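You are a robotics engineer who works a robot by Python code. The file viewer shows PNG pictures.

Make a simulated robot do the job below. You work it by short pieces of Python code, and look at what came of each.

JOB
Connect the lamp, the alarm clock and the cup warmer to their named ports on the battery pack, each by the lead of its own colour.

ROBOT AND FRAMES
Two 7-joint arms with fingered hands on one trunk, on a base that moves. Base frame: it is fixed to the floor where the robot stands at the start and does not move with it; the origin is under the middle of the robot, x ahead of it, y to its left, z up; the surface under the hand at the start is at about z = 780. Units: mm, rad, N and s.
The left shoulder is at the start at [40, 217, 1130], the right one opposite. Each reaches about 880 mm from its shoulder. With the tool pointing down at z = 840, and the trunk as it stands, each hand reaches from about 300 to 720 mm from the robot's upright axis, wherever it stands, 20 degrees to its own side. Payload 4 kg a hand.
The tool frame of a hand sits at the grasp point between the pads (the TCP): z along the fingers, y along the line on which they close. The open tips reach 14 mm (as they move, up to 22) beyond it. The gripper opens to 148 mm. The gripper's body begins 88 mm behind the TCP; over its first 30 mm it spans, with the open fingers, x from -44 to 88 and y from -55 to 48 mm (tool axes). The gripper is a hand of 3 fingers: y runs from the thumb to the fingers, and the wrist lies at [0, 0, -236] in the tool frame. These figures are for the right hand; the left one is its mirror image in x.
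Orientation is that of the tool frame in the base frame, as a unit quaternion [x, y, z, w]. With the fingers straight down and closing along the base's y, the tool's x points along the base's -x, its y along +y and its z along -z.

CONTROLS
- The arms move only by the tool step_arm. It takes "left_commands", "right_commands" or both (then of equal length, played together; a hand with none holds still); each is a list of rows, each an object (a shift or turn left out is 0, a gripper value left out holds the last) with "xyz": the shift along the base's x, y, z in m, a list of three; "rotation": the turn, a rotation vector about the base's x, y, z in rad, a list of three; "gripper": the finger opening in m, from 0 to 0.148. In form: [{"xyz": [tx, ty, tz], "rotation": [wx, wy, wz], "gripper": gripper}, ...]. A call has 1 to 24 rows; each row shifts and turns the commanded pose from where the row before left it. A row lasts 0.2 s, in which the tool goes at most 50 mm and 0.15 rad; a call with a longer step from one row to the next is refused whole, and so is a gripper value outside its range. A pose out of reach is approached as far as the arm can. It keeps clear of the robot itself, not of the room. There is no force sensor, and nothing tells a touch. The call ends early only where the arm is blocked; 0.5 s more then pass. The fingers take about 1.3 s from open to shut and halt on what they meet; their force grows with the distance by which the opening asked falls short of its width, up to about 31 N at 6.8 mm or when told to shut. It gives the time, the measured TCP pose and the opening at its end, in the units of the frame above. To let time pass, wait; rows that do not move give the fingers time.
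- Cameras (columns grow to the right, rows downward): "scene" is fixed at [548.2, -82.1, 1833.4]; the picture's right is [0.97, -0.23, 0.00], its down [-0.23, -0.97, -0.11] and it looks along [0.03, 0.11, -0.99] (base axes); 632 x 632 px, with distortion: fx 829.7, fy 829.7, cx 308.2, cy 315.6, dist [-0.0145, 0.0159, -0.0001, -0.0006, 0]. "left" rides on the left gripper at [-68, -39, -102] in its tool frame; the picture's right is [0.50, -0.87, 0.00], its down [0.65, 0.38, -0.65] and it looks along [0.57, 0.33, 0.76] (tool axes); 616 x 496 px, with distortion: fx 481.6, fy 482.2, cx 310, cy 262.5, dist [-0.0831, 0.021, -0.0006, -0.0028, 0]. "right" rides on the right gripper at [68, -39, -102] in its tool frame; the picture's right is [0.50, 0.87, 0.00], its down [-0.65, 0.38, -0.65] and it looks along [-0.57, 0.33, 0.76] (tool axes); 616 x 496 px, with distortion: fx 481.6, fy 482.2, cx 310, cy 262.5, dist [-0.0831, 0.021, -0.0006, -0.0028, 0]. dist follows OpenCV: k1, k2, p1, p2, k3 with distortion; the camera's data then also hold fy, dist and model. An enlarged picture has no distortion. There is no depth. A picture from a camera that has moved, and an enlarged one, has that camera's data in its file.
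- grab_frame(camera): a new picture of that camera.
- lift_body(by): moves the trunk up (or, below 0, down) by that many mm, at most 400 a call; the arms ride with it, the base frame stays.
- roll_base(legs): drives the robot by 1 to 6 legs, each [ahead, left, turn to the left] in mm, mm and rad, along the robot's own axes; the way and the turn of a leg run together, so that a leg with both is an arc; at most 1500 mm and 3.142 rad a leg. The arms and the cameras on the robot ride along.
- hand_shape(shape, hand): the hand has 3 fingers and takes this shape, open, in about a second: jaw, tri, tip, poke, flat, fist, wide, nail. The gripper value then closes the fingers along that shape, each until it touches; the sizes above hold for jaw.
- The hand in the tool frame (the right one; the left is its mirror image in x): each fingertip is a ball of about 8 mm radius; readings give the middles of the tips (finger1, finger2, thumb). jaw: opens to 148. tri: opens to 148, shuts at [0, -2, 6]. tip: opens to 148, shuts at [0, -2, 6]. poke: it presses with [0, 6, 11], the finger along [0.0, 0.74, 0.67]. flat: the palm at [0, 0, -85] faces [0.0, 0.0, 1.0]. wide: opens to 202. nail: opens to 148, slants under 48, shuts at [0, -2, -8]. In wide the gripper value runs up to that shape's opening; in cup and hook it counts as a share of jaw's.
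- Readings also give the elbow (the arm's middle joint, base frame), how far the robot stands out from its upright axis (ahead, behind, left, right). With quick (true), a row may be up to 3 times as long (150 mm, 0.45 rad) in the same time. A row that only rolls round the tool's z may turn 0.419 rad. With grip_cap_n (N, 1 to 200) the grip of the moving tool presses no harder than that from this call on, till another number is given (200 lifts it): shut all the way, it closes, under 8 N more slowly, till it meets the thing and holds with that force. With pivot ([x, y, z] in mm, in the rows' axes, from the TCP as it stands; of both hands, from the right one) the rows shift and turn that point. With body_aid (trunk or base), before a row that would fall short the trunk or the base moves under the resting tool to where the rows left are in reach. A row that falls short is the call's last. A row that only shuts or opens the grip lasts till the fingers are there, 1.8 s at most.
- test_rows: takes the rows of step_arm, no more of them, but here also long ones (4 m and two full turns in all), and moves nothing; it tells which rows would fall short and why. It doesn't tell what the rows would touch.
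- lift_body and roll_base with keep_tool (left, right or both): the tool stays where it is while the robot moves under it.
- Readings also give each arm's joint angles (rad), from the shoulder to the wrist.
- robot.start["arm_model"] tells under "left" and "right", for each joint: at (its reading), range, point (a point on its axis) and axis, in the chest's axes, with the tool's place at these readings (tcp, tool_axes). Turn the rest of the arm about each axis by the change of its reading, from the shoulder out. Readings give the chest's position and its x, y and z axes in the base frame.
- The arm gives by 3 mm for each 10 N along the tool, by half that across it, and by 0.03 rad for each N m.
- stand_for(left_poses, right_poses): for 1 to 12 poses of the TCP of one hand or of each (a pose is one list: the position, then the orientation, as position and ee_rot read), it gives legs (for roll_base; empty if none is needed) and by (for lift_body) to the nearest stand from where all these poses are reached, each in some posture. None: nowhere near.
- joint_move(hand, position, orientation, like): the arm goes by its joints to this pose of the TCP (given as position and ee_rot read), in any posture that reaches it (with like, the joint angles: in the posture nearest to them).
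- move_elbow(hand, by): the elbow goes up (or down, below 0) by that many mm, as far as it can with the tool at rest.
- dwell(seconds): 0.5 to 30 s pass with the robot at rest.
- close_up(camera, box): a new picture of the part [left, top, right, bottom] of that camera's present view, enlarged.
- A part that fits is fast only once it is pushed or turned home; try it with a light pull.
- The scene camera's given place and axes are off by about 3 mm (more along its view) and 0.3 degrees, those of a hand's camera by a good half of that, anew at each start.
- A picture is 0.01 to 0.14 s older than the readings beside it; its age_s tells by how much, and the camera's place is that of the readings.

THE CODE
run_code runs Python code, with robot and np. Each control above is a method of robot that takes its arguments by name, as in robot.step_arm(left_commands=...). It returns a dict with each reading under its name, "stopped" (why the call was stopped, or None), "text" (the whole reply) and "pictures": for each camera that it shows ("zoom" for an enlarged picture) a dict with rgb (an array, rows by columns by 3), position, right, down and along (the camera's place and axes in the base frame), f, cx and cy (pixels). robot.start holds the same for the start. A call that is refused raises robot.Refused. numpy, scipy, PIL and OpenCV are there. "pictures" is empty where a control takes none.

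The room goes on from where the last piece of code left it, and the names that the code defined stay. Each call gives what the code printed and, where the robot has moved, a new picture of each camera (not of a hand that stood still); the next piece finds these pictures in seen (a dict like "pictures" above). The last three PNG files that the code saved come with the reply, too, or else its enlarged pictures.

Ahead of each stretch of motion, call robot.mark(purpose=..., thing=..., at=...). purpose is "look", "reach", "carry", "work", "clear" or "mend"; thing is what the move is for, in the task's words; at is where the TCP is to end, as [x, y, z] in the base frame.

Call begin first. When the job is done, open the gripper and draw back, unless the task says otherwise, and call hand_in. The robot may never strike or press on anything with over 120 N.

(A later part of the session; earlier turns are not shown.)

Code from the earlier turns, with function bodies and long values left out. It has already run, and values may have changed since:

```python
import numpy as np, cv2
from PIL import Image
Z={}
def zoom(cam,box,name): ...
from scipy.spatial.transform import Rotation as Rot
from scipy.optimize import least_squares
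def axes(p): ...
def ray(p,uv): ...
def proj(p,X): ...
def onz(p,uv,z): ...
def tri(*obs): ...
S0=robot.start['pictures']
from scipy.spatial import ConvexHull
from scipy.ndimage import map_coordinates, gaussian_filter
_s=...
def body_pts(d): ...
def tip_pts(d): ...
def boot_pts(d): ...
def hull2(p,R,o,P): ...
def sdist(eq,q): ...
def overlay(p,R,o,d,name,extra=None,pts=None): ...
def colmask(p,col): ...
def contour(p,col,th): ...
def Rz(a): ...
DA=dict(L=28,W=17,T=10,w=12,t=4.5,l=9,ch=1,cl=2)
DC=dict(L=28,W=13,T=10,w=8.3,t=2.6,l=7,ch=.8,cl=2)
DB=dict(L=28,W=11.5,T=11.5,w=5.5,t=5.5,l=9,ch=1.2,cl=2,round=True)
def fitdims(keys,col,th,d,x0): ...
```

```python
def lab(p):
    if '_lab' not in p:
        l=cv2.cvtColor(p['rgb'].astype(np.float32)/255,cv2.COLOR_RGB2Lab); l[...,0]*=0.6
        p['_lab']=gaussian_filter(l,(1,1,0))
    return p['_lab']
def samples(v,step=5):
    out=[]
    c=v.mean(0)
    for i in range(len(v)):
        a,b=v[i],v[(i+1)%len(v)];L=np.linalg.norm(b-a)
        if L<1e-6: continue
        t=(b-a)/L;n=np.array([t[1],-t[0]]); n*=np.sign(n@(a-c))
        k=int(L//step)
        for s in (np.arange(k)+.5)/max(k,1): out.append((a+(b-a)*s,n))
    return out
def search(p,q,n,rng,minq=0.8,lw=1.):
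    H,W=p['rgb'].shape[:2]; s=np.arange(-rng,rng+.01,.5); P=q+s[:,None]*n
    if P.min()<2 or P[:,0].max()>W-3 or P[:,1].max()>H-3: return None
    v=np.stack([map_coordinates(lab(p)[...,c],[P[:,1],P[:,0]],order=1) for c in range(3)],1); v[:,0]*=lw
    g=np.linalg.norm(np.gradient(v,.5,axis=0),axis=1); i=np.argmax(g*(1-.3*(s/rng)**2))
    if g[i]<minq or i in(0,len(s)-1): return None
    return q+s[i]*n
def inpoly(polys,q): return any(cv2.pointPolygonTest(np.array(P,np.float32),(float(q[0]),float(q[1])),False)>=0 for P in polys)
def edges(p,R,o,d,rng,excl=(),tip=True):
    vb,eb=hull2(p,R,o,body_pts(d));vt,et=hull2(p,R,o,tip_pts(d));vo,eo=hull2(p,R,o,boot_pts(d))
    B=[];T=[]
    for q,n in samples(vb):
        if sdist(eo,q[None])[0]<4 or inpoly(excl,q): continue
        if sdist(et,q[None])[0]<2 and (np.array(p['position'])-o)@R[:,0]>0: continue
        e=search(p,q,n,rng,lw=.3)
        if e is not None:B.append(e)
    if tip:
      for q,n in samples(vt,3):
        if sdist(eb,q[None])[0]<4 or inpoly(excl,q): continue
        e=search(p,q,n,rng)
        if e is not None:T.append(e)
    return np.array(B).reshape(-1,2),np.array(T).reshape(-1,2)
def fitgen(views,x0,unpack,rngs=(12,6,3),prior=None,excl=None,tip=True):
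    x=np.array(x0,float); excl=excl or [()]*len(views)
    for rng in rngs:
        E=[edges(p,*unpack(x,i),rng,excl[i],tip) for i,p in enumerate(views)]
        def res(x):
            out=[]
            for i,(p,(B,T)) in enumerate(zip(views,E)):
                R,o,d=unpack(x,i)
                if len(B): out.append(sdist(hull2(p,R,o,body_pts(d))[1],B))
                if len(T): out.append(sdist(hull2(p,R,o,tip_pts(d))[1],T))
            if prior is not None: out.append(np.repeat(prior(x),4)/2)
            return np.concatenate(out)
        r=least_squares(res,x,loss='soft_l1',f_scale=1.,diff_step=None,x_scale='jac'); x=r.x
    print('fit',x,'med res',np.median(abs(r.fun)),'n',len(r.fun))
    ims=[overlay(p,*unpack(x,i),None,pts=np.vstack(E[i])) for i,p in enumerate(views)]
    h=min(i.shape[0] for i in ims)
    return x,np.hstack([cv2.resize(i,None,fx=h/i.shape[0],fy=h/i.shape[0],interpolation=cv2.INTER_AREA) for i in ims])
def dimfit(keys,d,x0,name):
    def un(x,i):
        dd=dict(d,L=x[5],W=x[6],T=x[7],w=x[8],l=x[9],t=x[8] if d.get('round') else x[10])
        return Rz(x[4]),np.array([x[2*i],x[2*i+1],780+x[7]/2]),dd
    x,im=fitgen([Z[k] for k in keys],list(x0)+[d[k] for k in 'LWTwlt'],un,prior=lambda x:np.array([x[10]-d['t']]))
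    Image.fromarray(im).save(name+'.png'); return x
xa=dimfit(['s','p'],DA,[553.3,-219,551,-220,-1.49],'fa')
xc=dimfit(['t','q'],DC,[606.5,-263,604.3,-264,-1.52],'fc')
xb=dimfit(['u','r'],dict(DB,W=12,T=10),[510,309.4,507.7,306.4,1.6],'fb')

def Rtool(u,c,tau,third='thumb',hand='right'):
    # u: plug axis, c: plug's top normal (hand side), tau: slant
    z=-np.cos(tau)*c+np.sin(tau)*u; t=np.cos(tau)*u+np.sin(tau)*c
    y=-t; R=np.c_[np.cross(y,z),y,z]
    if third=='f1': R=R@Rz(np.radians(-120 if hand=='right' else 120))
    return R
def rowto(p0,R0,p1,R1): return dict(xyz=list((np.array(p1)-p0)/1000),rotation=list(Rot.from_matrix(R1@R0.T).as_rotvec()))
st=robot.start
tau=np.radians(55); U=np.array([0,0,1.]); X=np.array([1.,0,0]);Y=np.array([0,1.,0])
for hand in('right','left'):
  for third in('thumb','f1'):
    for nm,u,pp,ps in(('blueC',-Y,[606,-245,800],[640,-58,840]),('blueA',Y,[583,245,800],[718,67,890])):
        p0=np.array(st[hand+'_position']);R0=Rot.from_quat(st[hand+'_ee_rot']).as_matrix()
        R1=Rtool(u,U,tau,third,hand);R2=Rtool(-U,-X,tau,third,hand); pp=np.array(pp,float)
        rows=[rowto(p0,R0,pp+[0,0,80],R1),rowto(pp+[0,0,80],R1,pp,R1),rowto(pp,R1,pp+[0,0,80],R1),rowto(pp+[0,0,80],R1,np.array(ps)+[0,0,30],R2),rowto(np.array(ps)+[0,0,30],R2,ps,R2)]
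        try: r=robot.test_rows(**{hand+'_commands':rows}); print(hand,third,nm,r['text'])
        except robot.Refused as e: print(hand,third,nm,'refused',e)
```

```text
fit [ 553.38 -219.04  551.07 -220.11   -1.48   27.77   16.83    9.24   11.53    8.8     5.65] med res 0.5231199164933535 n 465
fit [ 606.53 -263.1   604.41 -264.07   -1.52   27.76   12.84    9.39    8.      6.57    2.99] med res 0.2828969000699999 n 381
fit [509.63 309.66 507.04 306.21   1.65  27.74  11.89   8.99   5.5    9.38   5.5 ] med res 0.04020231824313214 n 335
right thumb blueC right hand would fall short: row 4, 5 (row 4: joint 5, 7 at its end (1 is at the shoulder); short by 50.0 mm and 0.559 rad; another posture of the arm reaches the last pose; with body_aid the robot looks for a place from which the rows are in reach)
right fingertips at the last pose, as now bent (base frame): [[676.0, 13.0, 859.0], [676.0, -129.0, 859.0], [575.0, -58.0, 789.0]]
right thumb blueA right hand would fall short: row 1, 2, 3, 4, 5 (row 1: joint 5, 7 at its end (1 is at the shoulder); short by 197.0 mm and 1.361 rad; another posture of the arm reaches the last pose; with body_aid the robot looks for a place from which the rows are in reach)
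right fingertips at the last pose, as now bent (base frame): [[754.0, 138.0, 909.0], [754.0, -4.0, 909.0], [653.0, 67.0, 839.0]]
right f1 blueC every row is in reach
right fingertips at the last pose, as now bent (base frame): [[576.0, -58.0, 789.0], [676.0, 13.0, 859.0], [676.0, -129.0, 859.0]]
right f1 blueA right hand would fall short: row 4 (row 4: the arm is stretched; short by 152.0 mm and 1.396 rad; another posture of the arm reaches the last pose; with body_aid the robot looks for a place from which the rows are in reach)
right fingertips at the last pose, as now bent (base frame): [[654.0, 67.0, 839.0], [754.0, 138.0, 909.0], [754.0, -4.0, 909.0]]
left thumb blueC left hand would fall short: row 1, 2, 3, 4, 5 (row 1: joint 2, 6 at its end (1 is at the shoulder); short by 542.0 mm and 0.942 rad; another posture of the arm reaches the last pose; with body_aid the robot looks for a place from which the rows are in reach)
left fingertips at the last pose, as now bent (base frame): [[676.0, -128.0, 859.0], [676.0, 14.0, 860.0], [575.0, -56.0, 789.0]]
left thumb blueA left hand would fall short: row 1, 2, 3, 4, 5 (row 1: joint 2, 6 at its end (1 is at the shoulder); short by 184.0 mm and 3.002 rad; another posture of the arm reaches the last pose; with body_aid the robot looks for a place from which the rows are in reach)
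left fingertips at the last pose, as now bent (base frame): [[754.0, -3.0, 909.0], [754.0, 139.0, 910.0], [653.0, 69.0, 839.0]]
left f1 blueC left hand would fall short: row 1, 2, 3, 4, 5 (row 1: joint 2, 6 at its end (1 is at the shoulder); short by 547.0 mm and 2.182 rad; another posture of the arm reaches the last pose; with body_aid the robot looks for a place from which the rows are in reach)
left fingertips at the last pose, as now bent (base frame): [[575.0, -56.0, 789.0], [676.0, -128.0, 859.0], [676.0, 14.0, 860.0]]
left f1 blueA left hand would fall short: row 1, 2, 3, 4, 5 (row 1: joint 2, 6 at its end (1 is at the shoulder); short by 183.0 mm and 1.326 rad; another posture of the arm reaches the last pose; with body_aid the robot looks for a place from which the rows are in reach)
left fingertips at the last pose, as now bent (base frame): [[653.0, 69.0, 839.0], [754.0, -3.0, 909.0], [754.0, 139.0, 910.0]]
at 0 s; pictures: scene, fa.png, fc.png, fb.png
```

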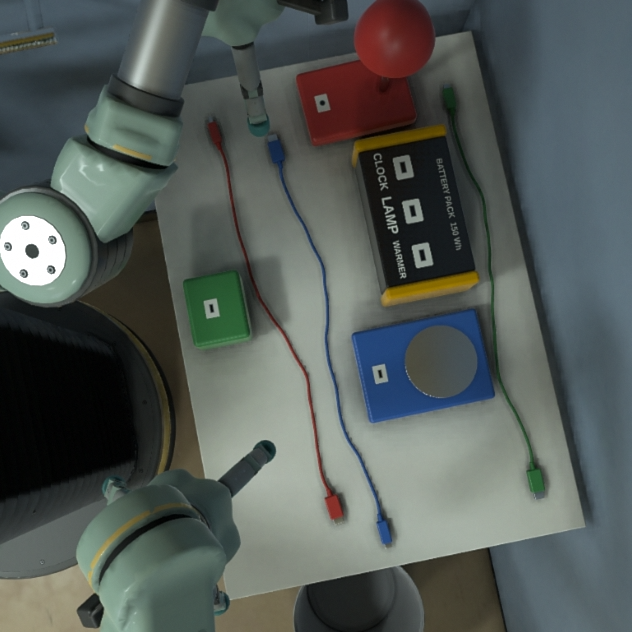

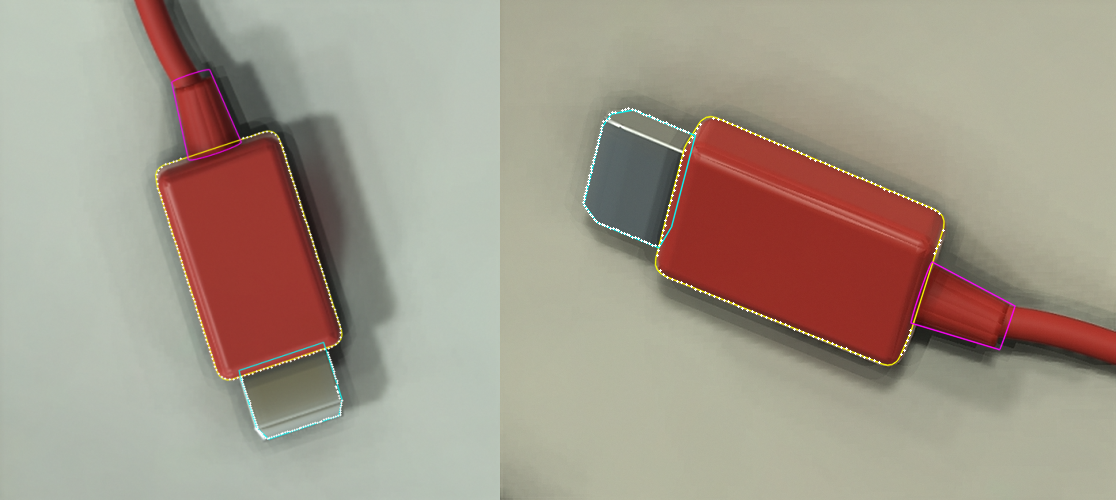

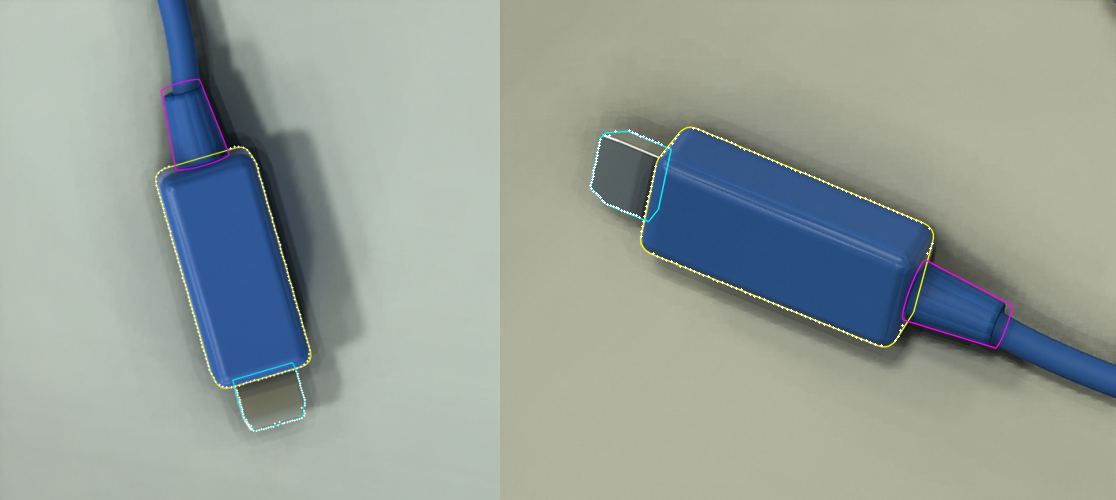

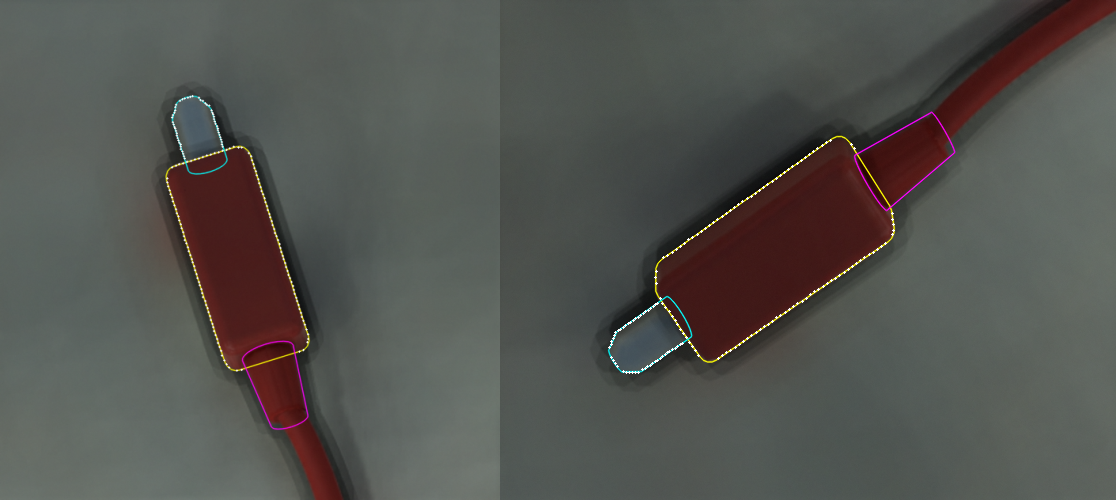

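```python
DA.update(L=27.9,W=16.9,T=9.3,w=11.8,t=4.8,l=8.9);DC.update(L=27.9,W=12.9,T=9.3,w=8.1,t=2.8,l=6.6);DB.update(L=27.9,W=12,T=9.1,l=9.4)
print(r.keys())
AM=robot.start['arm_model']
def fk(hand,q,st):
    m=AM[hand];R=np.eye(3);t=np.zeros(3);pts=[];axs=[]
    for i in range(7):
        p=np.array(m['point'][i]);a=np.array(m['axis'][i]);a=a/np.linalg.norm(a)
        pts.append(R@p+t);axs.append(R@a)
        Ri=Rot.from_rotvec(a*(q[i]-m['at'][i])).as_matrix()
        t=R@(p-Ri@p)+t;R=R@Ri
    C=np.array(st['chest axes']).T;c=np.array(st['chest position'])
    T=np.array(m['tool_axes']).T
    return C@(R@np.array(m['tcp'])+t)+c,C@R@T,np.array(pts)@C.T+c,np.array(axs)@C.T
for h in('right','left'):
    p,R,P,A=fk(h,st[h+'_joint angles'],st);print(p,R,P,np.linalg.norm(P[3]-P[1]),np.linalg.norm(P[5]-P[3]))
def ik(hand,p,R,q0,st,w=0.02,lim=True):
    rg=np.array(AM[hand]['range']);q0=np.array(q0,float)
    def res(q):
        pp,RR,_,_=fk(hand,q,st)
        return np.r_[(pp-p)/100,Rot.from_matrix(RR@R.T).as_rotvec()*2,w*(q-q0)]
    r=least_squares(res,np.clip(q0,rg[:,0]+.02,rg[:,1]-.02),bounds=(rg[:,0],rg[:,1]))
    return r.x,np.linalg.norm(r.fun[:6])
def follow(hand,poses,q,st,n=6):
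    out=[];p0,R0,_,_=fk(hand,q,st);R0=Rot.from_matrix(R0).as_matrix()
    for p1,R1 in poses:
        rv=Rot.from_matrix(R1@R0.T).as_rotvec();e=0
        for s in np.arange(1,n+1)/n:
            q,ee=ik(hand,p0+(np.array(p1)-p0)*s,Rot.from_rotvec(rv*s).as_matrix()@R0,q,st);e=max(e,ee)
        out.append((q,e,fk(hand,q,st)[2][3]));p0,R0=np.array(p1,float),R1
    return out
for third in('thumb','f1'):
    R1=Rtool(-Y,U,tau,third);R2=Rtool(-U,-X,tau,third)
    for o in follow('right',[([606,-245,880],R1),([606,-245,800],R1),([640,-58,840],R2)],st['right_joint angles'],st): print(third,o)
```

```text
dict_keys(['stopped', 'text', 'left hand would fall short', 'left fingertips at the last pose, as now bent (base frame)', 'pictures'])
[ 420.62 -149.74 1048.08] [[-1.   -0.    0.01]
 [-0.    1.    0.  ]
 [-0.01  0.   -1.  ]] [[  39.61 -145.6  1128.83]
 [  39.61 -215.7  1128.88]
 [ 126.16 -280.11 1148.19]
 [ 343.34 -406.59 1203.85]
 [ 386.46 -329.51 1235.46]
 [ 419.19 -149.87 1283.79]
 [ 419.56 -149.81 1228.79]] 366.48634374693575 279.37466519180884
[ 556.64  277.45 1071.96] [[-1. -0.  0.]
 [-0.  1.  0.]
 [-0.  0. -1.]] [[  39.6   147.2  1128.83]
 [  39.6   217.4  1128.78]
 [ 138.92  173.16 1142.7 ]
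 [ 380.23   95.71 1187.52]
 [ 452.54  141.37 1226.27]
 [ 555.57  277.18 1307.67]
 [ 555.83  277.22 1252.67]] 366.44703135739337 279.4930911883134
thumb (array([ 1.64,  0.04, -2.25,  0.95, -2.55,  2.26,  1.61]), np.float64(0.0002334454430349863), array([ 405.96, -206.69, 1133.92]))
thumb (array([ 1.45, -0.01, -2.23,  0.76, -2.58,  2.15,  1.66]), np.float64(3.778765429083173e-05), array([ 399.49, -187.78, 1065.37]))
thumb (array([ 1.07,  0.26, -0.83,  1.29, -2.86,  1.81,  3.  ]), np.float64(0.8440329184838161), array([ 364.57, -287.16,  975.16]))
f1 (array([ 1.7 , -0.03, -2.47,  0.95, -2.23,  2.07, -0.36]), np.float64(0.0002984646082341786), array([ 404.21, -187.42, 1153.04]))
f1 (array([ 1.5 , -0.07, -2.47,  0.76, -2.26,  1.99, -0.33]), np.float64(3.933462362538321e-05), array([ 400.39, -172.17, 1081.28]))
f1 (array([ 1.36,  0.34, -1.56,  1.57, -2.83,  1.59,  1.9 ]), np.float64(0.00025766164773464333), array([ 385.93, -309.89, 1054.61]))
at 0 s; pictures: none, as the robot has not moved
```

```python
rng=np.random.default_rng(0)
def sols(hand,p,R,st,n=30):
    rg=np.array(AM[hand]['range']);out=[]
    for i in range(n):
        q,e=ik(hand,np.array(p,float),R,rng.uniform(rg[:,0],rg[:,1]),st,w=0.002)
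        if e<.01: out.append(q)
    return out
def marg(hand,q):
    rg=np.array(AM[hand]['range']);return np.minimum(q-rg[:,0],rg[:,1]-q).min()
import time;t0=time.time()
for hand,u,pp,ps in(('right',-Y,[606,-245,800],[640,-58,840]),('left',Y,[583,245,800],[718,67,890])):
  for third in('thumb','f1'):
    R1=Rtool(u,U,tau,third,hand);R2=Rtool(-U,-X,tau,third,hand);print(hand,third)
    for q in sols(hand,pp,R1,st,14):
        el=fk(hand,q,st)[2][3]
        q2,e,el2=follow(hand,[(ps,R2)],q,st,5)[0]
        print('  ',q,el,'->',q2,round(e,2),el2,round(min(marg(hand,q),marg(hand,q2)),2))
print(time.time()-t0)
```

```text
right thumb
   [ 1.17  0.05 -1.37  0.76  2.41  2.69  1.02] [ 379.82 -205.37  992.92] -> [ 0.69 -0.19 -0.28  1.57  2.26  2.11  2.69] 0.0 [ 290.26 -138.    872.98] 0.18
   [ 1.39  0.02 -2.03  0.76 -2.86  2.28  1.54] [ 397.05 -197.62 1049.89] -> [ 1.07  0.26 -0.83  1.29 -2.86  1.81  3.  ] 0.84 [ 364.57 -287.16  975.17] 0.0
   [ 0.93 -0.4   0.37  0.76 -0.82 -2.02 -0.91] [328.68 -82.99 946.77] -> [ 0.66 -0.4  -0.01  1.57  0.26 -2.    0.67] 0.0 [270.08 -72.65 882.37] 0.0
   [ 0.93 -0.15 -0.39  0.76  0.27 -2.52 -0.43] [ 344.1  -148.97  936.07] -> [ 0.66 -0.4  -0.01  1.57  0.26 -2.    0.67] 0.0 [270.08 -72.65 882.37] 0.0
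   [ 1.52 -0.1  -2.57  0.76 -2.14  1.93  1.79] [ 400.07 -164.64 1086.64] -> [ 1.07  0.26 -0.83  1.29 -2.86  1.81  3.  ] 0.84 [ 364.57 -287.16  975.17] 0.0
right f1
   [ 0.94 -0.14 -0.44  0.76  0.34 -2.55 -2.49] [ 345.54 -152.99  937.01] -> [ 0.66 -0.4  -0.01  1.57  0.26 -2.   -1.42] 0.0 [270.1  -72.65 882.4 ] 0.0
   [ 0.92 -0.18 -0.31  0.76  1.36  2.47 -1.38] [ 341.44 -141.87  934.5 ] -> [ 0.66 -0.4  -0.01  1.57  2.08  2.    0.4 ] 0.0 [270.07 -72.64 882.36] 0.0
   [ 0.93 -0.4   0.37  0.76  0.97  2.02 -1.21] [328.52 -82.95 946.55] -> [ 0.66 -0.4  -0.01  1.57  2.08  2.    0.4 ] 0.0 [270.07 -72.64 882.36] 0.0
   [ 1.39  0.02 -2.03  0.76 -2.86  2.28 -0.55] [ 397.06 -197.7  1049.92] -> [ 1.33  0.34 -1.52  1.57 -2.86  1.62  1.87] 0.0 [ 384.4  -309.66 1047.51] 0.0
left thumb
   [ 1.42  0.08 -2.06  0.95 -2.86  2.36  1.62] [ 399.72  221.2  1061.14] -> [ 1.31  0.08 -0.89  0.82 -2.86  1.7   3.  ] 0.57 [ 398.09  224.4  1053.22] 0.0
   [ 1.58 -0.06 -2.57  0.96 -2.12  1.92  1.93] [ 403.32  177.67 1108.44] -> [ 1.31  0.08 -0.89  0.82 -2.86  1.7   3.  ] 0.57 [ 398.09  224.4  1053.22] 0.0
   [ 1.3   0.13 -1.74  0.95  2.86  2.66  1.29] [ 390.69  233.67 1025.11] -> [ 1.01 -0.06 -0.45  1.21  2.63  1.94  2.95] 0.0 [361.74 183.02 957.58] 0.0
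   [ 1.37  0.11 -1.91  0.95  1.99 -2.49  0.3 ] [ 396.24  228.29 1045.29] -> [ 1.45  0.25 -1.51  1.21  1.35 -1.46  1.47] 0.0 [ 398.89  277.31 1088.78] 0.37
   [ 1.53 -0.   -2.38  0.96 -2.38  2.07  1.85] [ 403.75  196.43 1093.61] -> [ 1.31  0.08 -0.89  0.82 -2.86  1.7   3.  ] 0.57 [ 398.09  224.4  1053.22] 0.0
left f1
   [ 1.3   0.13 -1.74  0.95  2.86  2.66 -0.81] [ 390.69  233.67 1025.12] -> [ 1.01 -0.06 -0.45  1.21  2.63  1.94  0.86] 0.0 [361.72 183.04 957.54] 0.0
   [ 0.81 -0.4   0.23  0.95  1.    2.12 -1.35] [305.65  80.87 917.04] -> [ 0.96 -0.4   0.16  1.21  2.13  1.84  0.46] 0.0 [333.02  79.13 958.33] 0.0
   [ 1.52  0.01 -2.35  0.96 -2.43  2.1  -0.27] [ 403.6   199.66 1090.44] -> [ 1.38  0.24 -1.37  1.21 -2.76  1.55  1.59] 0.0 [ 396.25  274.47 1066.96] 0.11
   [ 1.51  0.02 -2.31  0.95  2.14 -2.13 -1.96] [ 403.36  202.99 1086.93] -> [ 1.72  0.19 -2.04  1.21  1.56 -1.08 -0.57] 0.0 [ 401.14  260.76 1170.03] 0.26
   [ 0.81 -0.4   0.23  0.95  1.    2.12 -1.35] [305.65  80.87 917.04] -> [ 0.96 -0.4   0.16  1.21  2.13  1.84  0.46] 0.0 [333.02  79.13 958.33] 0.0
8.987809419631958
at 0 s; pictures: none, as the robot has not moved
```

```python
ST=dict(robot.start)
def upd(r):
    for k,v in r.items():
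        if k not in('pictures','text'): ST[k]=v
    return r
def meas(hand): return np.array(ST[hand+'_position'],float),Rot.from_quat(ST[hand+'_ee_rot']).as_matrix()
CMD={h:meas(h) for h in('left','right')}
def dist_steps(p0,R0,p1,R1,v,w): return max(np.linalg.norm(p1-p0)/v,Rot.from_matrix(R1@R0.T).magnitude()/w)
def plan(hand,wps,grip=None,v=40,w=.14,ramp=2,g0=None,n=None):
    P=[CMD[hand]]+[(np.array(p,float),CMD[hand][1] if R is None else R) for p,R in wps]
    d=np.array([dist_steps(*P[i],*P[i+1],v,w) for i in range(len(P)-1)])+1e-9;cs=np.r_[0,np.cumsum(d)]
    def prof(n): return np.array([min(1,(i+1)/(ramp+1),(n-i)/(ramp+1)) for i in range(n)])
    if n is None:
        n=1
        while prof(n).sum()<cs[-1]: n+=1
    s=np.cumsum(prof(n));s=s/s[-1]*cs[-1];poses=[P[0]]
    for x in s:
        i=min(np.searchsorted(cs,x,side='right')-1,len(d)-1);f=(x-cs[i])/d[i]
        (p0,R0),(p1,R1)=P[i],P[i+1]
        poses.append((p0+(p1-p0)*f,Rot.from_rotvec(Rot.from_matrix(R1@R0.T).as_rotvec()*f).as_matrix()@R0))
    rows=[rowto(*poses[i],*poses[i+1]) for i in range(n)]
    if grip is not None:
        g0=ST[hand+'_width'] if g0 is None else g0; m=max(1,min(n,int(abs(grip-g0)/4),12))
        for i in range(m): rows[i]['gripper']=float(np.clip(g0+(grip-g0)*(i+1)/m,0,148))/1000
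    return rows,poses
def status(hand):
    p,R=meas(hand);pc,Rc=CMD[hand]
    print(hand,'pos',p,'err',p-pc,'rot err',Rot.from_matrix(R@Rc.T).as_rotvec()*1000,'mrad w',ST[hand+'_width'],'tips',ST[hand+'_fingertips'],'\n  q',ST[hand+'_joint angles'],'elbow',ST[hand+'_elbow'],'t',ST['clock'])
def run(hand,rows,poses,**kw):
    nc=int(np.ceil(len(rows)/24));k=int(np.ceil(len(rows)/nc))
    for i in range(0,len(rows),k):
        r=upd(robot.step_arm(**{hand+'_commands':rows[i:i+k]},**kw))
        CMD[hand]=poses[min(i+k,len(rows))]
        if r['stopped'] or 'short' in r['text']:
            print('STOP',r['stopped'],r['text']);status(hand);CMD[hand]=meas(hand);return None
    status(hand);return r
def test(hand,wps):
    P=[CMD[hand]]+[(np.array(p,float),R) for p,R in wps]
    r=robot.test_rows(**{hand+'_commands':[rowto(*P[i],*P[i+1]) for i in range(len(wps))]});print(r['text'].split('\n')[0]);return 'every row' in r['text']
def go(hand,wps,grip=None,v=40,w=.14,ramp=2,n=None,**kw):
    return run(hand,*plan(hand,wps,grip,v,w,ramp,n=n),**kw)
def grasp_pose(o,yaw,d,tau,hand,third='f1',back=20,h=8,ztab=780,r=None):
    u=np.array([np.cos(yaw),np.sin(yaw),0]);R=Rtool(u,U,tau,third,hand)
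    t=np.cos(tau)*u+np.sin(tau)*U; r=(d['W']/2+8)/.866 if r is None else r
    pin=np.array([o[0],o[1],ztab+h])-back*u
    return pin+t*r/2-6*R[:,2],R
pg,Rg=grasp_pose([605.5,-263.5],-1.52,DC,tau,'right')
pre=pg-50*Rg[:,2]+[0,0,5]
print(pg,pre)
if test('right',[(pre,Rg),(pg,Rg)]):
    robot.mark(purpose='reach',thing="blue lead's small plug",at=[float(x) for x in pg])
    r=go('right',[(pre,Rg)],grip=28)
    print(r['text'] if r else '')
```

```text
[ 604.48 -243.4   798.28] [ 602.4  -202.49  831.95]
every row is in reach
right pos [ 602.8 -201.3  830.9] err [ 0.4   1.19 -1.05] rot err [ 3.14 -0.61  2.97] mrad w 26.5 tips [[19.1, 10.5, 4.9], [-19.3, 10.6, 5.7], [-1.0, -21.8, 5.2]] 
  q [1.588, -0.093, -2.396, 0.902, -2.337, 2.096, -0.325] elbow [399.5, -162.3, 1113.9] t 4.4
clock: 4.4
left_position: [562.4, 278.0, 1069.5]
left_ee_rot: [0.0, 1.0, 0.001, 0.0]
left_width: 148.1
left_shape: jaw
left_fingertips: [[-71.2, 41.1, 5.7], [70.6, 40.2, 6.1], [0.4, -82.1, 6.3]]
left_joint angles: [1.716, -0.417, 1.208, 1.311, -0.459, -2.686, 1.784]
left_elbow: [380.1, 93.9, 1189.5]
right_position: [602.8, -201.3, 830.9]
right_ee_rot: [0.78, -0.423, 0.241, 0.392]
right_width: 26.5
right_shape: jaw
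right_fingertips: [[19.1, 10.5, 4.9], [-19.3, 10.6, 5.7], [-1.0, -21.8, 5.2]]
right_joint angles: [1.588, -0.093, -2.396, 0.902, -2.337, 2.096, -0.325]
right_elbow: [399.5, -162.3, 1113.9]
right joints allow a turn about the tool's z of: [3.491, -2.618]
trunk travel left (down, up): [-300.0, 206.0]
robot x, y, heading: [1.8, 2.2, 0.005]
stands out: [695.0, 276.0, 330.0, 277.0]
chest position: [5.8, 0.2, 1128.6]
chest axes: [[1.0, 0.0, -0.0055], [0.0, 1.0, -0.0003], [0.0055, 0.0003, 1.0]]
at 4 s; pictures: scene, right
```

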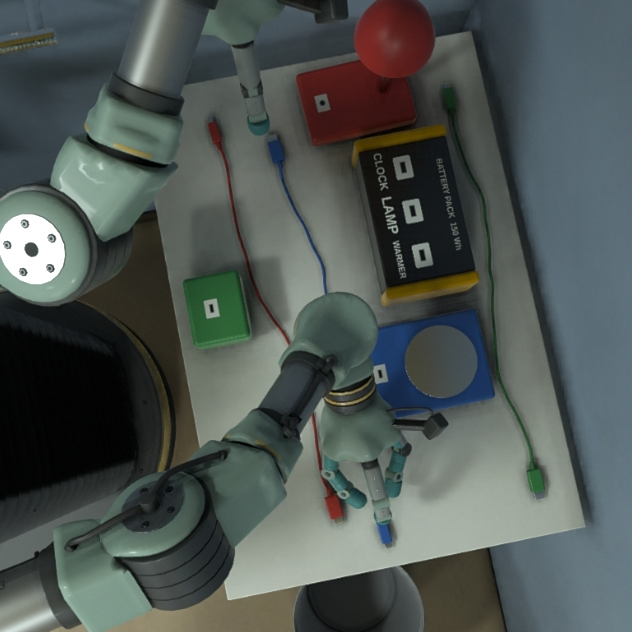

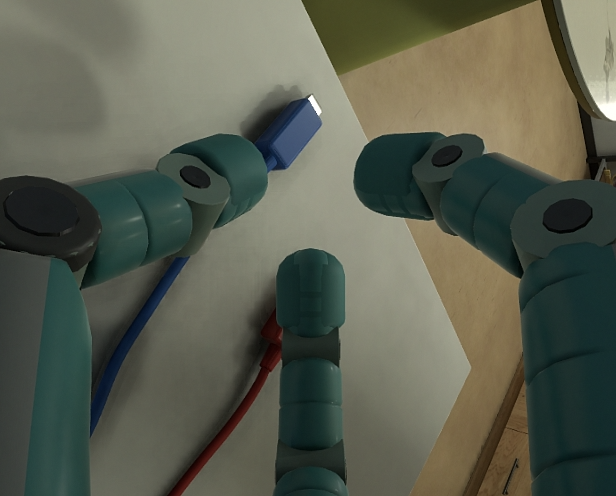

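```python
V1=seen['right'];pm,Rm=meas('right')
def totool(p,hand):
    pm,Rm=meas(hand);q=dict(p);q.pop('_lab',None)
    q['position']=Rm.T@(np.array(p['position'])-pm)
    for k in('right','down','along'):q[k]=Rm.T@np.array(p[k])
    return q
T1=totool(V1,'right');print(T1['position'],T1['along'])
for uv in((195,176),(42,210)):
    o,d=ray(T1,uv);print('thumb joint',o+d*(10-1-o[0])/d[0])
n1=np.array([.5,-.866,0])
for uv in((447,155),(567,215)):
    o,d=ray(T1,uv);Xj=o+d*(10-o@n1)/(d@n1);print('f1 joint r,z',Xj@[.866,.5,0],Xj[2])
zoom('right',[235,75,355,172],'v1')
def flatfit(p,d,x0,ztab=780,excl=(),name='fit',rngs=(25,12,6,3)):
    x,im=fitgen([p],x0,lambda x,i:(Rz(x[2]),np.array([x[0],x[1],x[3]+d['T']/2]),d),rngs=rngs,prior=lambda x:np.array([(x[3]-ztab)*3]),excl=[excl])
    Image.fromarray(im).save(name+'.png');return x
x=flatfit(Z['v1'],DC,[605,-263.5,-1.52,780],excl=[[(0,270),(120,310),(190,470),(100,500),(0,500)]])
zoom('scene',[310,430,430,550],'w')
zoom('right',[130,100,490,390],'v2')
```

```text
[  67.39  -39.75 -101.18] [-0.57  0.33  0.76]
thumb joint [  9.   -34.45 -11.34]
thumb joint [  9.   -55.25 -38.93]
f1 joint r,z 39.34077831120278 -7.938163818716902
f1 joint r,z 52.51458684198397 -39.552308733176325
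v1 (500, 616, 3) {'position': array([ 667.5, -137.2,  920.7]), 'right': array([-0.47, -0.52,  0.71]), 'down': array([-0.69,  0.72,  0.07]), 'along': array([-0.54, -0.46, -0.7 ]), 'f': 2431.9, 'cx': 383.5, 'cy': 957.9, 'age_s': 0.044}
fit [ 586.11 -306.31   -1.51  737.66] med res 0.6652838191951673 n 133
w (632, 632, 3) {'position': array([ 548.2,  -82.1, 1833.4]), 'right': array([ 0.97, -0.23,  0.  ]), 'down': array([-0.23, -0.97, -0.11]), 'along': array([ 0.03,  0.11, -0.99]), 'f': 4358.8, 'cx': -9.4, 'cy': -601.4, 'age_s': 0.028}
v2 (500, 616, 3) {'position': array([ 667.5, -137.2,  920.7]), 'right': array([-0.47, -0.52,  0.71]), 'down': array([-0.69,  0.72,  0.07]), 'along': array([-0.54, -0.46, -0.7 ]), 'f': 807.6, 'cx': 306.6, 'cy': 280.3, 'age_s': 0.044}
at 4 s; pictures: fit.png, w.png, v2.png
```

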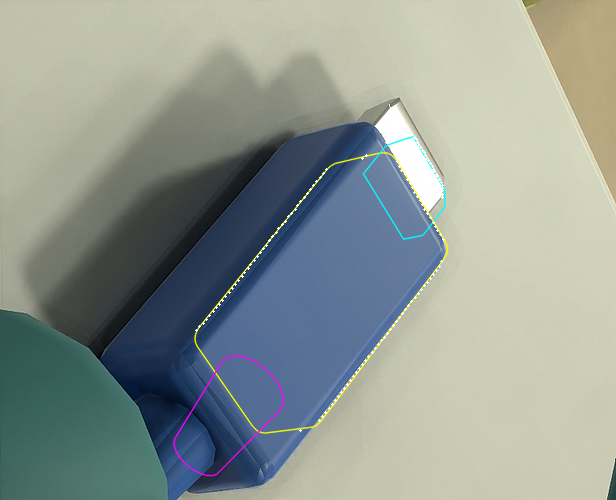

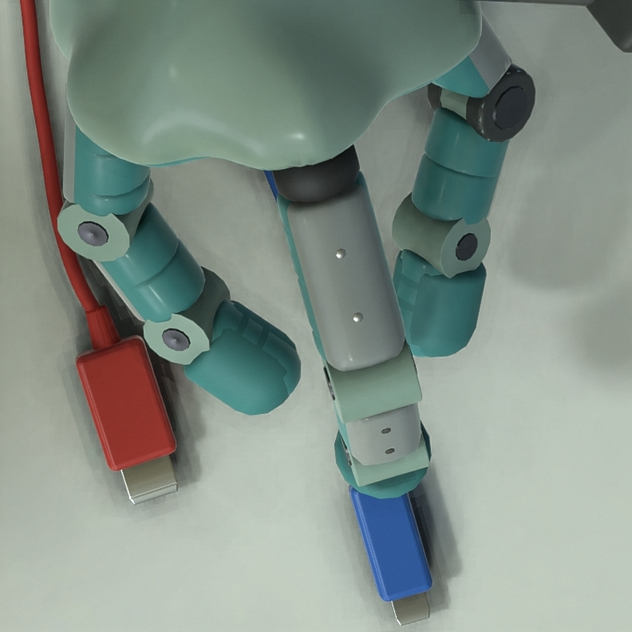

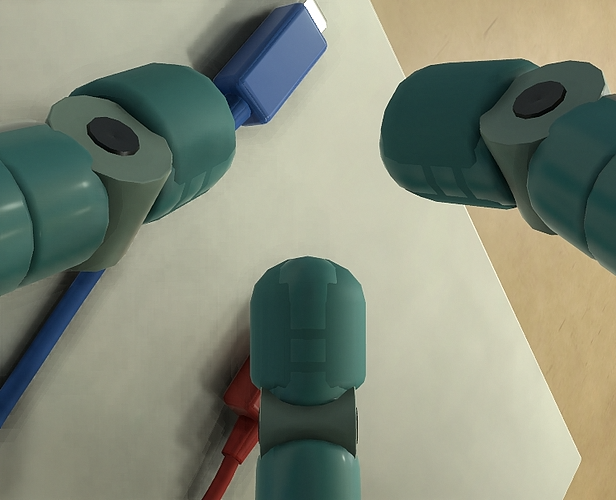

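```python
def chan(p,col):
    k='_c'+col
    if k not in p:
        a=gaussian_filter(p['rgb'].astype(float),(1,1,0));i='rgb'.index(col)
        p[k]=(a[...,i]-np.delete(a,i,2).max(2))/(a.sum(2)+25)
    return p[k]
def tealmask(p):
    if '_t' not in p:
        a=gaussian_filter(p['rgb'].astype(float),(1.5,1.5,0));s=a.sum(2)+10
        m=((a[...,1]-a[...,0])/s>.09)&(abs(a[...,1]-a[...,2])/s<.06)
        m=cv2.morphologyEx(m.astype(np.uint8),cv2.MORPH_OPEN,np.ones((7,7)));p['_t']=cv2.dilate(m,np.ones((11,11)))
    return p['_t']
TH=dict(r=.12,g=.08,b=.055)
def edges(p,R,o,d,rng,excl=(),tip=True):
    vb,eb=hull2(p,R,o,body_pts(d));vt,et=hull2(p,R,o,tip_pts(d));vo,eo=hull2(p,R,o,boot_pts(d))
    B=[];T=[];H,W=p['rgb'].shape[:2];C=chan(p,d['col']);tm=tealmask(p)
    for q,n in samples(vb):
        if sdist(eo,q[None])[0]<4+rng/2 or inpoly(excl,q): continue
        if sdist(et,q[None])[0]<2 and (np.array(p['position'])-o)@R[:,0]>0: continue
        s=np.arange(-rng-2,rng+2.01,.5);P=q+s[:,None]*n
        if P.min()<2 or P[:,0].max()>W-3 or P[:,1].max()>H-3: continue
        v=map_coordinates(C,[P[:,1],P[:,0]],order=1)>TH[d['col']]
        if v[-1] or not v.any(): continue
        e=P[np.nonzero(v)[0][-1]]
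        e2=search(p,e,n,2.5,minq=.5,lw=.5); e=e if e2 is None else e2
        if tm[int(e[1]),int(e[0])]: continue
        B.append(e)
    if tip and rng<=12:
      for q,n in samples(vt,3):
        if sdist(eb,q[None])[0]<4 or inpoly(excl,q): continue
        e=search(p,q,n,min(rng,6))
        if e is not None and not tm[int(e[1]),int(e[0])]:T.append(e)
    return np.array(B).reshape(-1,2),np.array(T).reshape(-1,2)
bC=dict(DC,col='b')
x=flatfit(Z['v1'],bC,[605,-263.5,-1.52,780],rngs=(50,25,12,6,3))
print(Z['v1']['position'])
```

```text
fit [ 608.2  -263.36   -1.53  781.82] med res 0.5098714883942534 n 221
[ 667.5 -137.2  920.7]
at 4 s; pictures: fit.png
```

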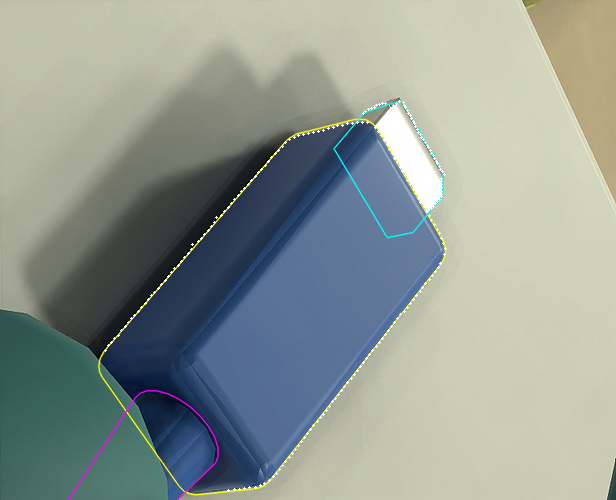

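```python
def err(hand):
    return meas(hand)[0]-CMD[hand][0]
def tips(hand):
    p,R=meas(hand);return np.array(ST[hand+'_fingertips'])@R.T+p
pg,Rg=grasp_pose([606.8,-263.3],-1.525,DC,tau,'right',back=22,h=11,r=22)
r=go('right',[(pg-err('right'),Rg)],v=20)
print(tips('right'))
zoom('right',[200,90,420,267],'v3')
zoom('scene',[335,470,425,560],'w')
```

```text
right pos [ 604.3 -243.5  805.5] err [-1.15  0.41  0.99] rot err [ 2.78 -2.33 -1.23] mrad w 26.5 tips [[19.1, 10.5, 4.9], [-19.3, 10.6, 5.7], [-1.0, -21.8, 5.2]] 
  q [1.55, -0.012, -2.398, 0.927, -2.358, 2.025, -0.274] elbow [402.7, -190.2, 1101.8] t 6.8
[[ 605.46 -260.02  820.5 ]
 [ 585.43 -242.43  792.84]
 [ 622.58 -240.16  792.93]]
v3 (500, 616, 3) {'position': array([ 669.5, -178.6,  896.4]), 'right': array([-0.48, -0.52,  0.71]), 'down': array([-0.69,  0.72,  0.07]), 'along': array([-0.55, -0.45, -0.7 ]), 'f': 1329.0, 'cx': 306.8, 'cy': 485.2, 'age_s': 0.028}
w (632, 632, 3) {'position': array([ 548.2,  -82.1, 1833.4]), 'right': array([ 0.97, -0.23,  0.  ]), 'down': array([-0.23, -0.97, -0.11]), 'along': array([ 0.03,  0.11, -0.99]), 'f': 5805.1, 'cx': -187.3, 'cy': -1080.9, 'age_s': 0.045}
at 7 s; pictures: scene, right, v3.png, w.png
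```

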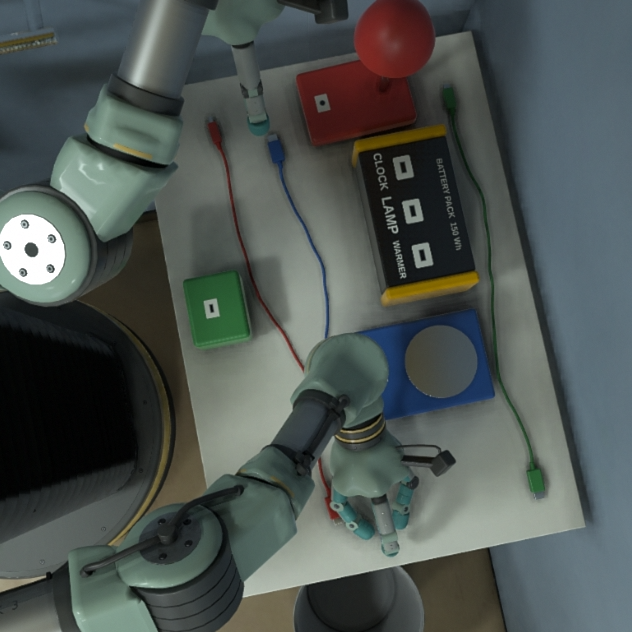

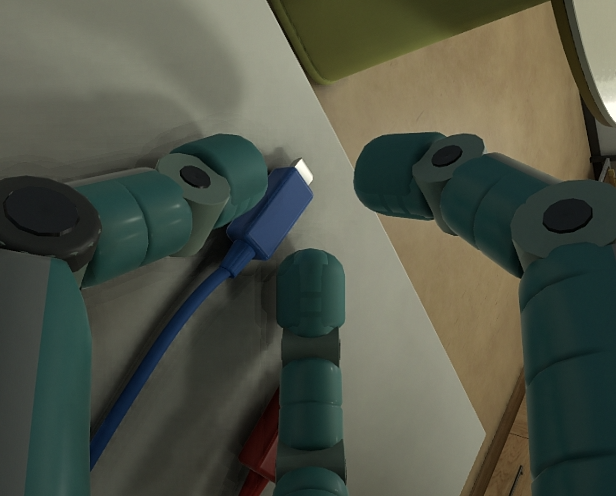

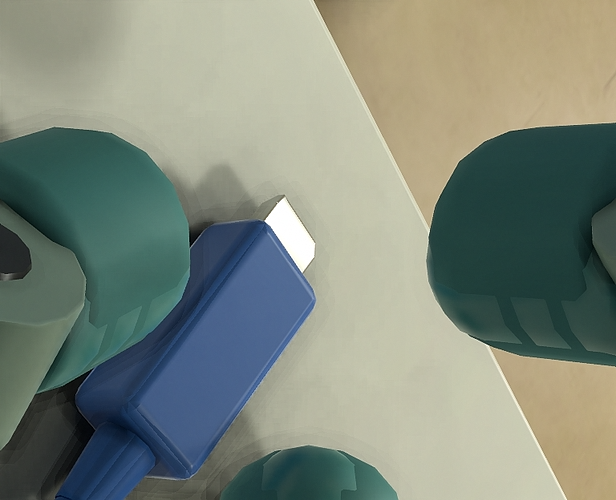

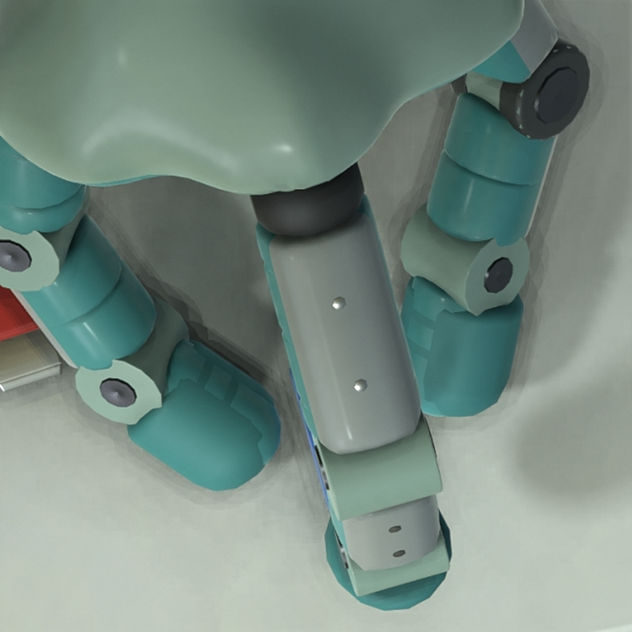

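```python
x=flatfit(Z['v3'],bC,[608,-263.4,-1.525,781.8],ztab=781.8,rngs=(30,20,12,6,3))
x=flatfit(Z['v1'],bC,[608,-263.4,-1.525,781.8],ztab=781.8,rngs=(30,20,12,6,3),name='fit2')
x,im=fitgen([Z['v1'],Z['v3']],[608,-263.4,-1.525,781.8],lambda x,i:(Rz(x[2]),np.array([x[0],x[1],x[3]+4.65]),bC),rngs=(25,12,6,3))
r=robot.grab_frame(camera='right');print(r.keys(),r['text'],r['pictures']['right']['position'])
```

```text
fit [ 607.64 -262.59   -1.52  781.56] med res 0.741446889060839 n 117
fit [ 608.23 -263.3    -1.53  781.88] med res 0.5351391775336936 n 222
fit [ 608.92 -261.43   -1.53  783.55] med res 1.2983269428962672 n 319
dict_keys(['stopped', 'text', 'taken', 'pictures']) taken [ 669.5 -178.6  896.4]
at 7 s; pictures: fit.png, fit2.png
```

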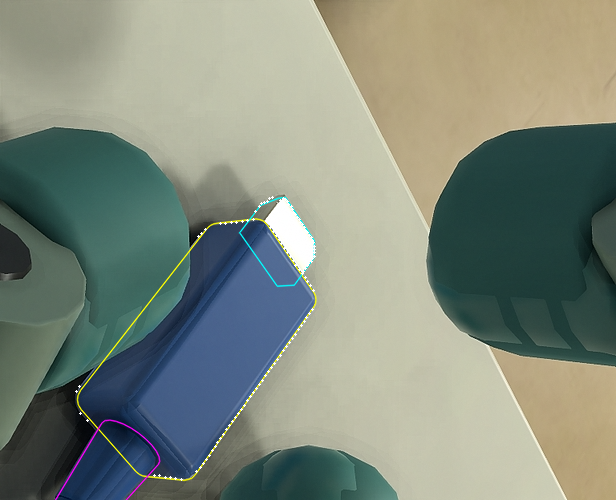

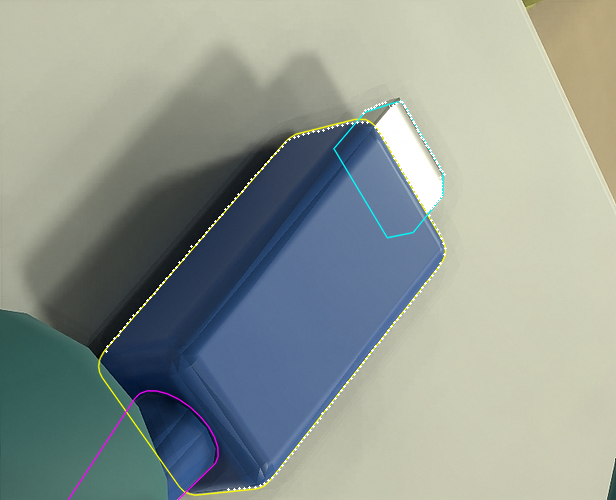

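```python
def camnom(hand):
    s=1 if hand=='right' else -1
    p=robot.start['pictures'][hand];R=Rot.from_quat(robot.start[hand+'_ee_rot']).as_matrix()
    return np.array([68*s,-39,-102.]),axes(p)@R
def tcp_from_cam(p,hand):
    c,A=camnom(hand);R=axes(p).T@A
    return np.array(p['position'])-R@c,R
for nm,p,m,c in(('start',S0['right'],np.array(robot.start['right_position']),None),('v1',Z['v1'],pm,pre),('v3',Z['v3'],meas('right')[0],CMD['right'][0])):
    t,R=tcp_from_cam(p,'right');print(nm,t,'read',m,'cmd',c,Rot.from_matrix(R@Rg.T).as_rotvec()*1000)
print(camnom('right'),camnom('left'))
print(tcp_from_cam(S0['left'],'left')[0],robot.start['left_position'],tcp_from_cam(robot.grab_frame(camera='left')['pictures']['left'],'left')[0],ST['left_position'])
```

```text
start [ 427.5  -150.6  1044.84] read [ 425.7 -151.  1046.1] cmd None [  598.96  -983.1  -1946.64]
v1 [ 602.99 -201.52  829.86] read [ 602.8 -201.3  830.9] cmd [ 602.4  -202.49  831.95] [1.85 0.8  7.49]
v3 [ 604.56 -242.28  805.42] read [ 604.3 -243.5  805.5] cmd [ 605.45 -243.91  804.51] [ 2.79 -0.42 -1.02]
(array([  68.,  -39., -102.]), array([[ 0.5 ,  0.87,  0.  ],
       [-0.66,  0.38, -0.65],
       [-0.57,  0.33,  0.76]])) (array([ -68.,  -39., -102.]), array([[ 0.5 , -0.87, -0.  ],
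       [ 0.65,  0.38, -0.66],
       [ 0.57,  0.33,  0.75]]))
[ 562.1   275.1  1069.64] [561.7, 274.9, 1069.9] [ 562.34  276.16 1068.54] [562.4, 277.7, 1069.6]
at 7 s; pictures: none, as the robot has not moved
```

```python
def tcp_avg(hand):
    p=robot.grab_frame(camera=hand)['pictures'][hand];return (tcp_from_cam(p,hand)[0]+meas(hand)[0])/2
tau=np.radians(50)
pg,Rg=grasp_pose([606.8,-263.0],-1.525,DC,tau,'right',back=23,h=8.5,r=22)
r=go('right',[(pg,Rg)],v=5,w=.04,ramp=1)
print(tips('right'),tcp_avg('right')-pg)
zoom('right',[200,90,420,267],'v3')
x=flatfit(Z['v3'],bC,[608,-263.4,-1.525,781.8],ztab=781.8,rngs=(30,20,12,6,3))
zoom('scene',[315,470,425,580],'w')
```

```text
right pos [ 605.  -242.5  803.1] err [-0.86 -0.    2.32] rot err [ 4.2   1.41 -1.38] mrad w 26.5 tips [[19.1, 10.5, 4.9], [-19.3, 10.6, 5.7], [-1.0, -21.8, 5.2]] 
  q [1.566, 0.037, -2.337, 0.97, -2.334, 1.976, -0.253] elbow [407.2, -209.1, 1105.3] t 8.2
[[ 606.26 -260.28  816.57]
 [ 586.04 -240.32  790.73]
 [ 623.18 -238.06  790.74]] [-0.3   0.38  1.04]
v3 (500, 616, 3) {'position': array([ 671.6, -186.3,  896.4]), 'right': array([-0.48, -0.58,  0.66]), 'down': array([-0.69,  0.71,  0.13]), 'along': array([-0.55, -0.39, -0.74]), 'f': 1329.0, 'cx': 306.8, 'cy': 485.2, 'age_s': 0.034}
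fit [ 608.76 -263.09   -1.52  781.13] med res 0.6579589403906994 n 139
w (632, 632, 3) {'position': array([ 548.2,  -82.1, 1833.4]), 'right': array([ 0.97, -0.23,  0.  ]), 'down': array([-0.23, -0.97, -0.11]), 'along': array([ 0.03,  0.11, -0.99]), 'f': 4748.9, 'cx': -38.7, 'cy': -884.3, 'age_s': 0.017}
at 8 s; pictures: scene, right, v3.png, fit.png, w.png
```

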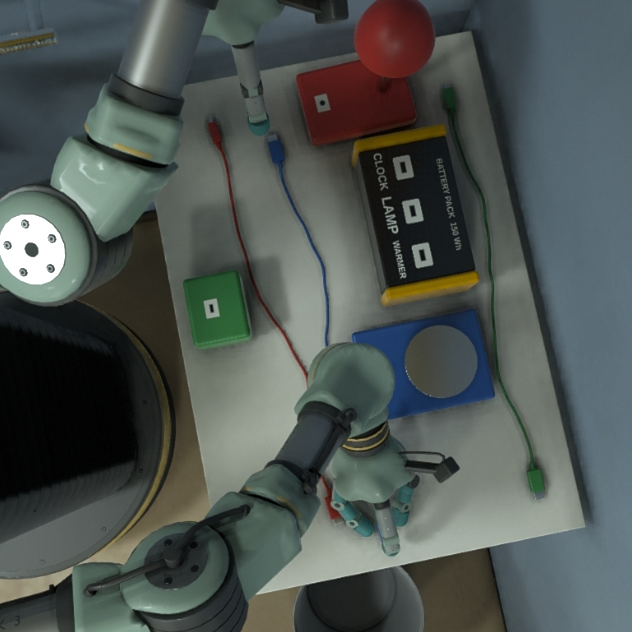

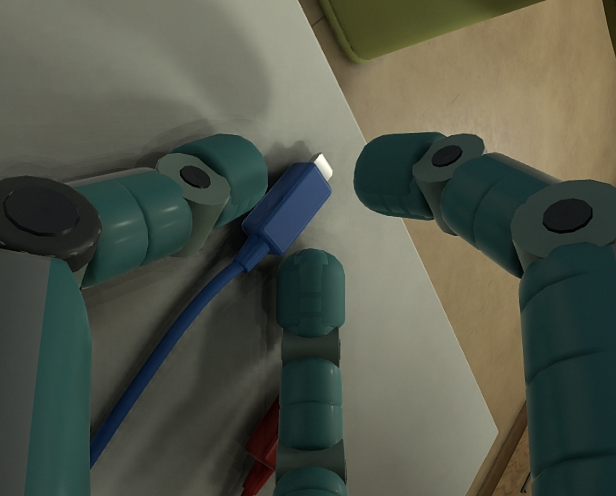

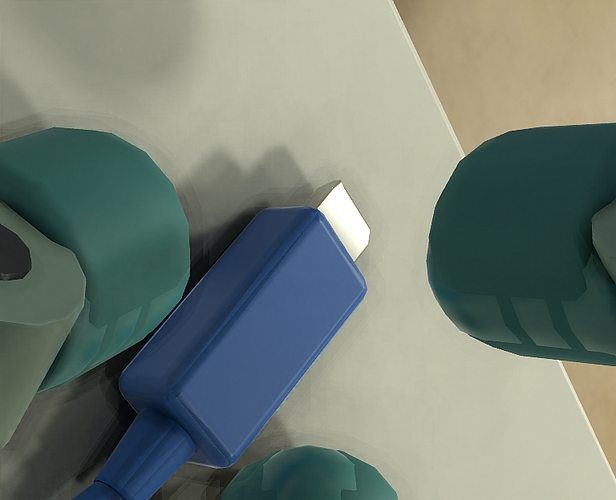

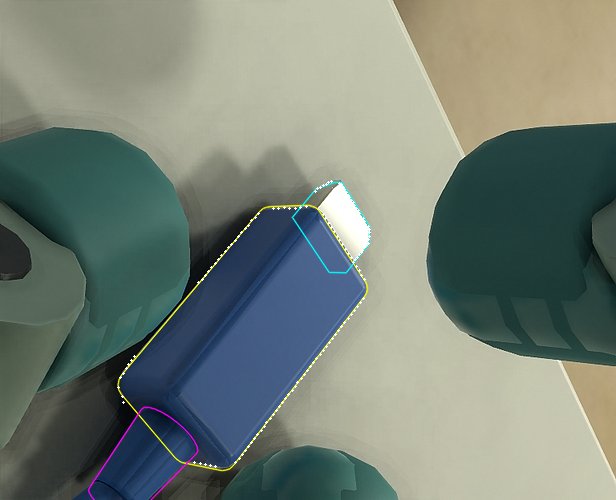

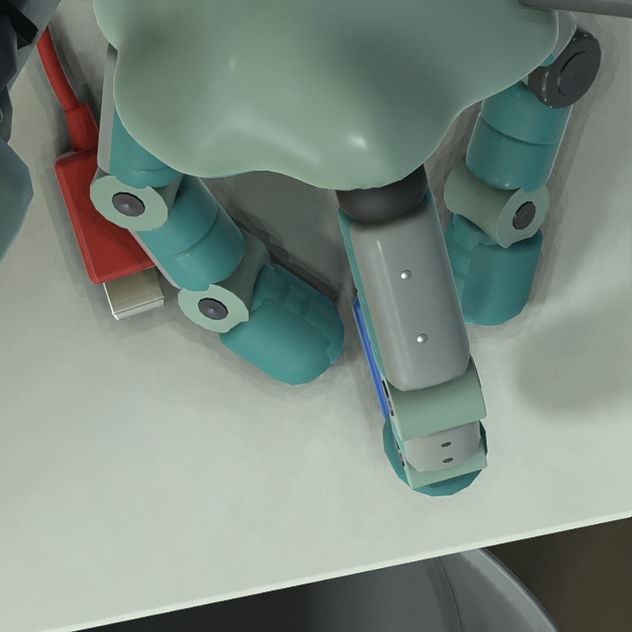

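```python
def plug_in_cam(hand,d,R0,o0,box=None,name='fit',rngs=(30,20,12,6,3)):
    pass
r=go('right',[(CMD['right'][0]+[0,0,-2.5],None)],v=5,ramp=0)
print(tips('right'),tcp_avg('right')-CMD['right'][0])
zoom('right',[200,90,420,267],'v4')
x4=flatfit(Z['v4'],bC,[608,-263.4,-1.525,781.5],ztab=781.5,rngs=(30,20,12,6,3))
print('cam rel plug before',Z['v3']['position']-x[[0,1,3]],'after',Z['v4']['position']-x4[[0,1,3]])
```

```text
right pos [ 605.7 -242.6  801.2] err [-0.16 -0.1   2.92] rot err [ 1.46 -3.37 -3.27] mrad w 27.6 tips [[19.1, 10.5, 4.9], [-19.3, 10.6, 5.7], [0.4, -21.3, 4.4]] 
  q [1.56, 0.035, -2.337, 0.962, -2.337, 1.972, -0.251] elbow [406.3, -208.7, 1106.6] t 8.9
[[ 606.87 -260.34  814.72]
 [ 586.8  -240.41  788.73]
 [ 624.23 -238.54  790.55]] [-0.03  0.38  3.05]
v4 (500, 616, 3) {'position': array([ 671.3, -186. ,  897.3]), 'right': array([-0.47, -0.58,  0.66]), 'down': array([-0.69,  0.71,  0.13]), 'along': array([-0.55, -0.39, -0.74]), 'f': 1329.0, 'cx': 306.8, 'cy': 485.2, 'age_s': 0.033}
fit [ 607.54 -262.85   -1.52  782.85] med res 0.7462275461915624 n 133
cam rel plug before [ 62.84  76.79 115.27] after [ 63.76  76.85 114.45]
at 9 s; pictures: scene, v4.png, fit.png
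```

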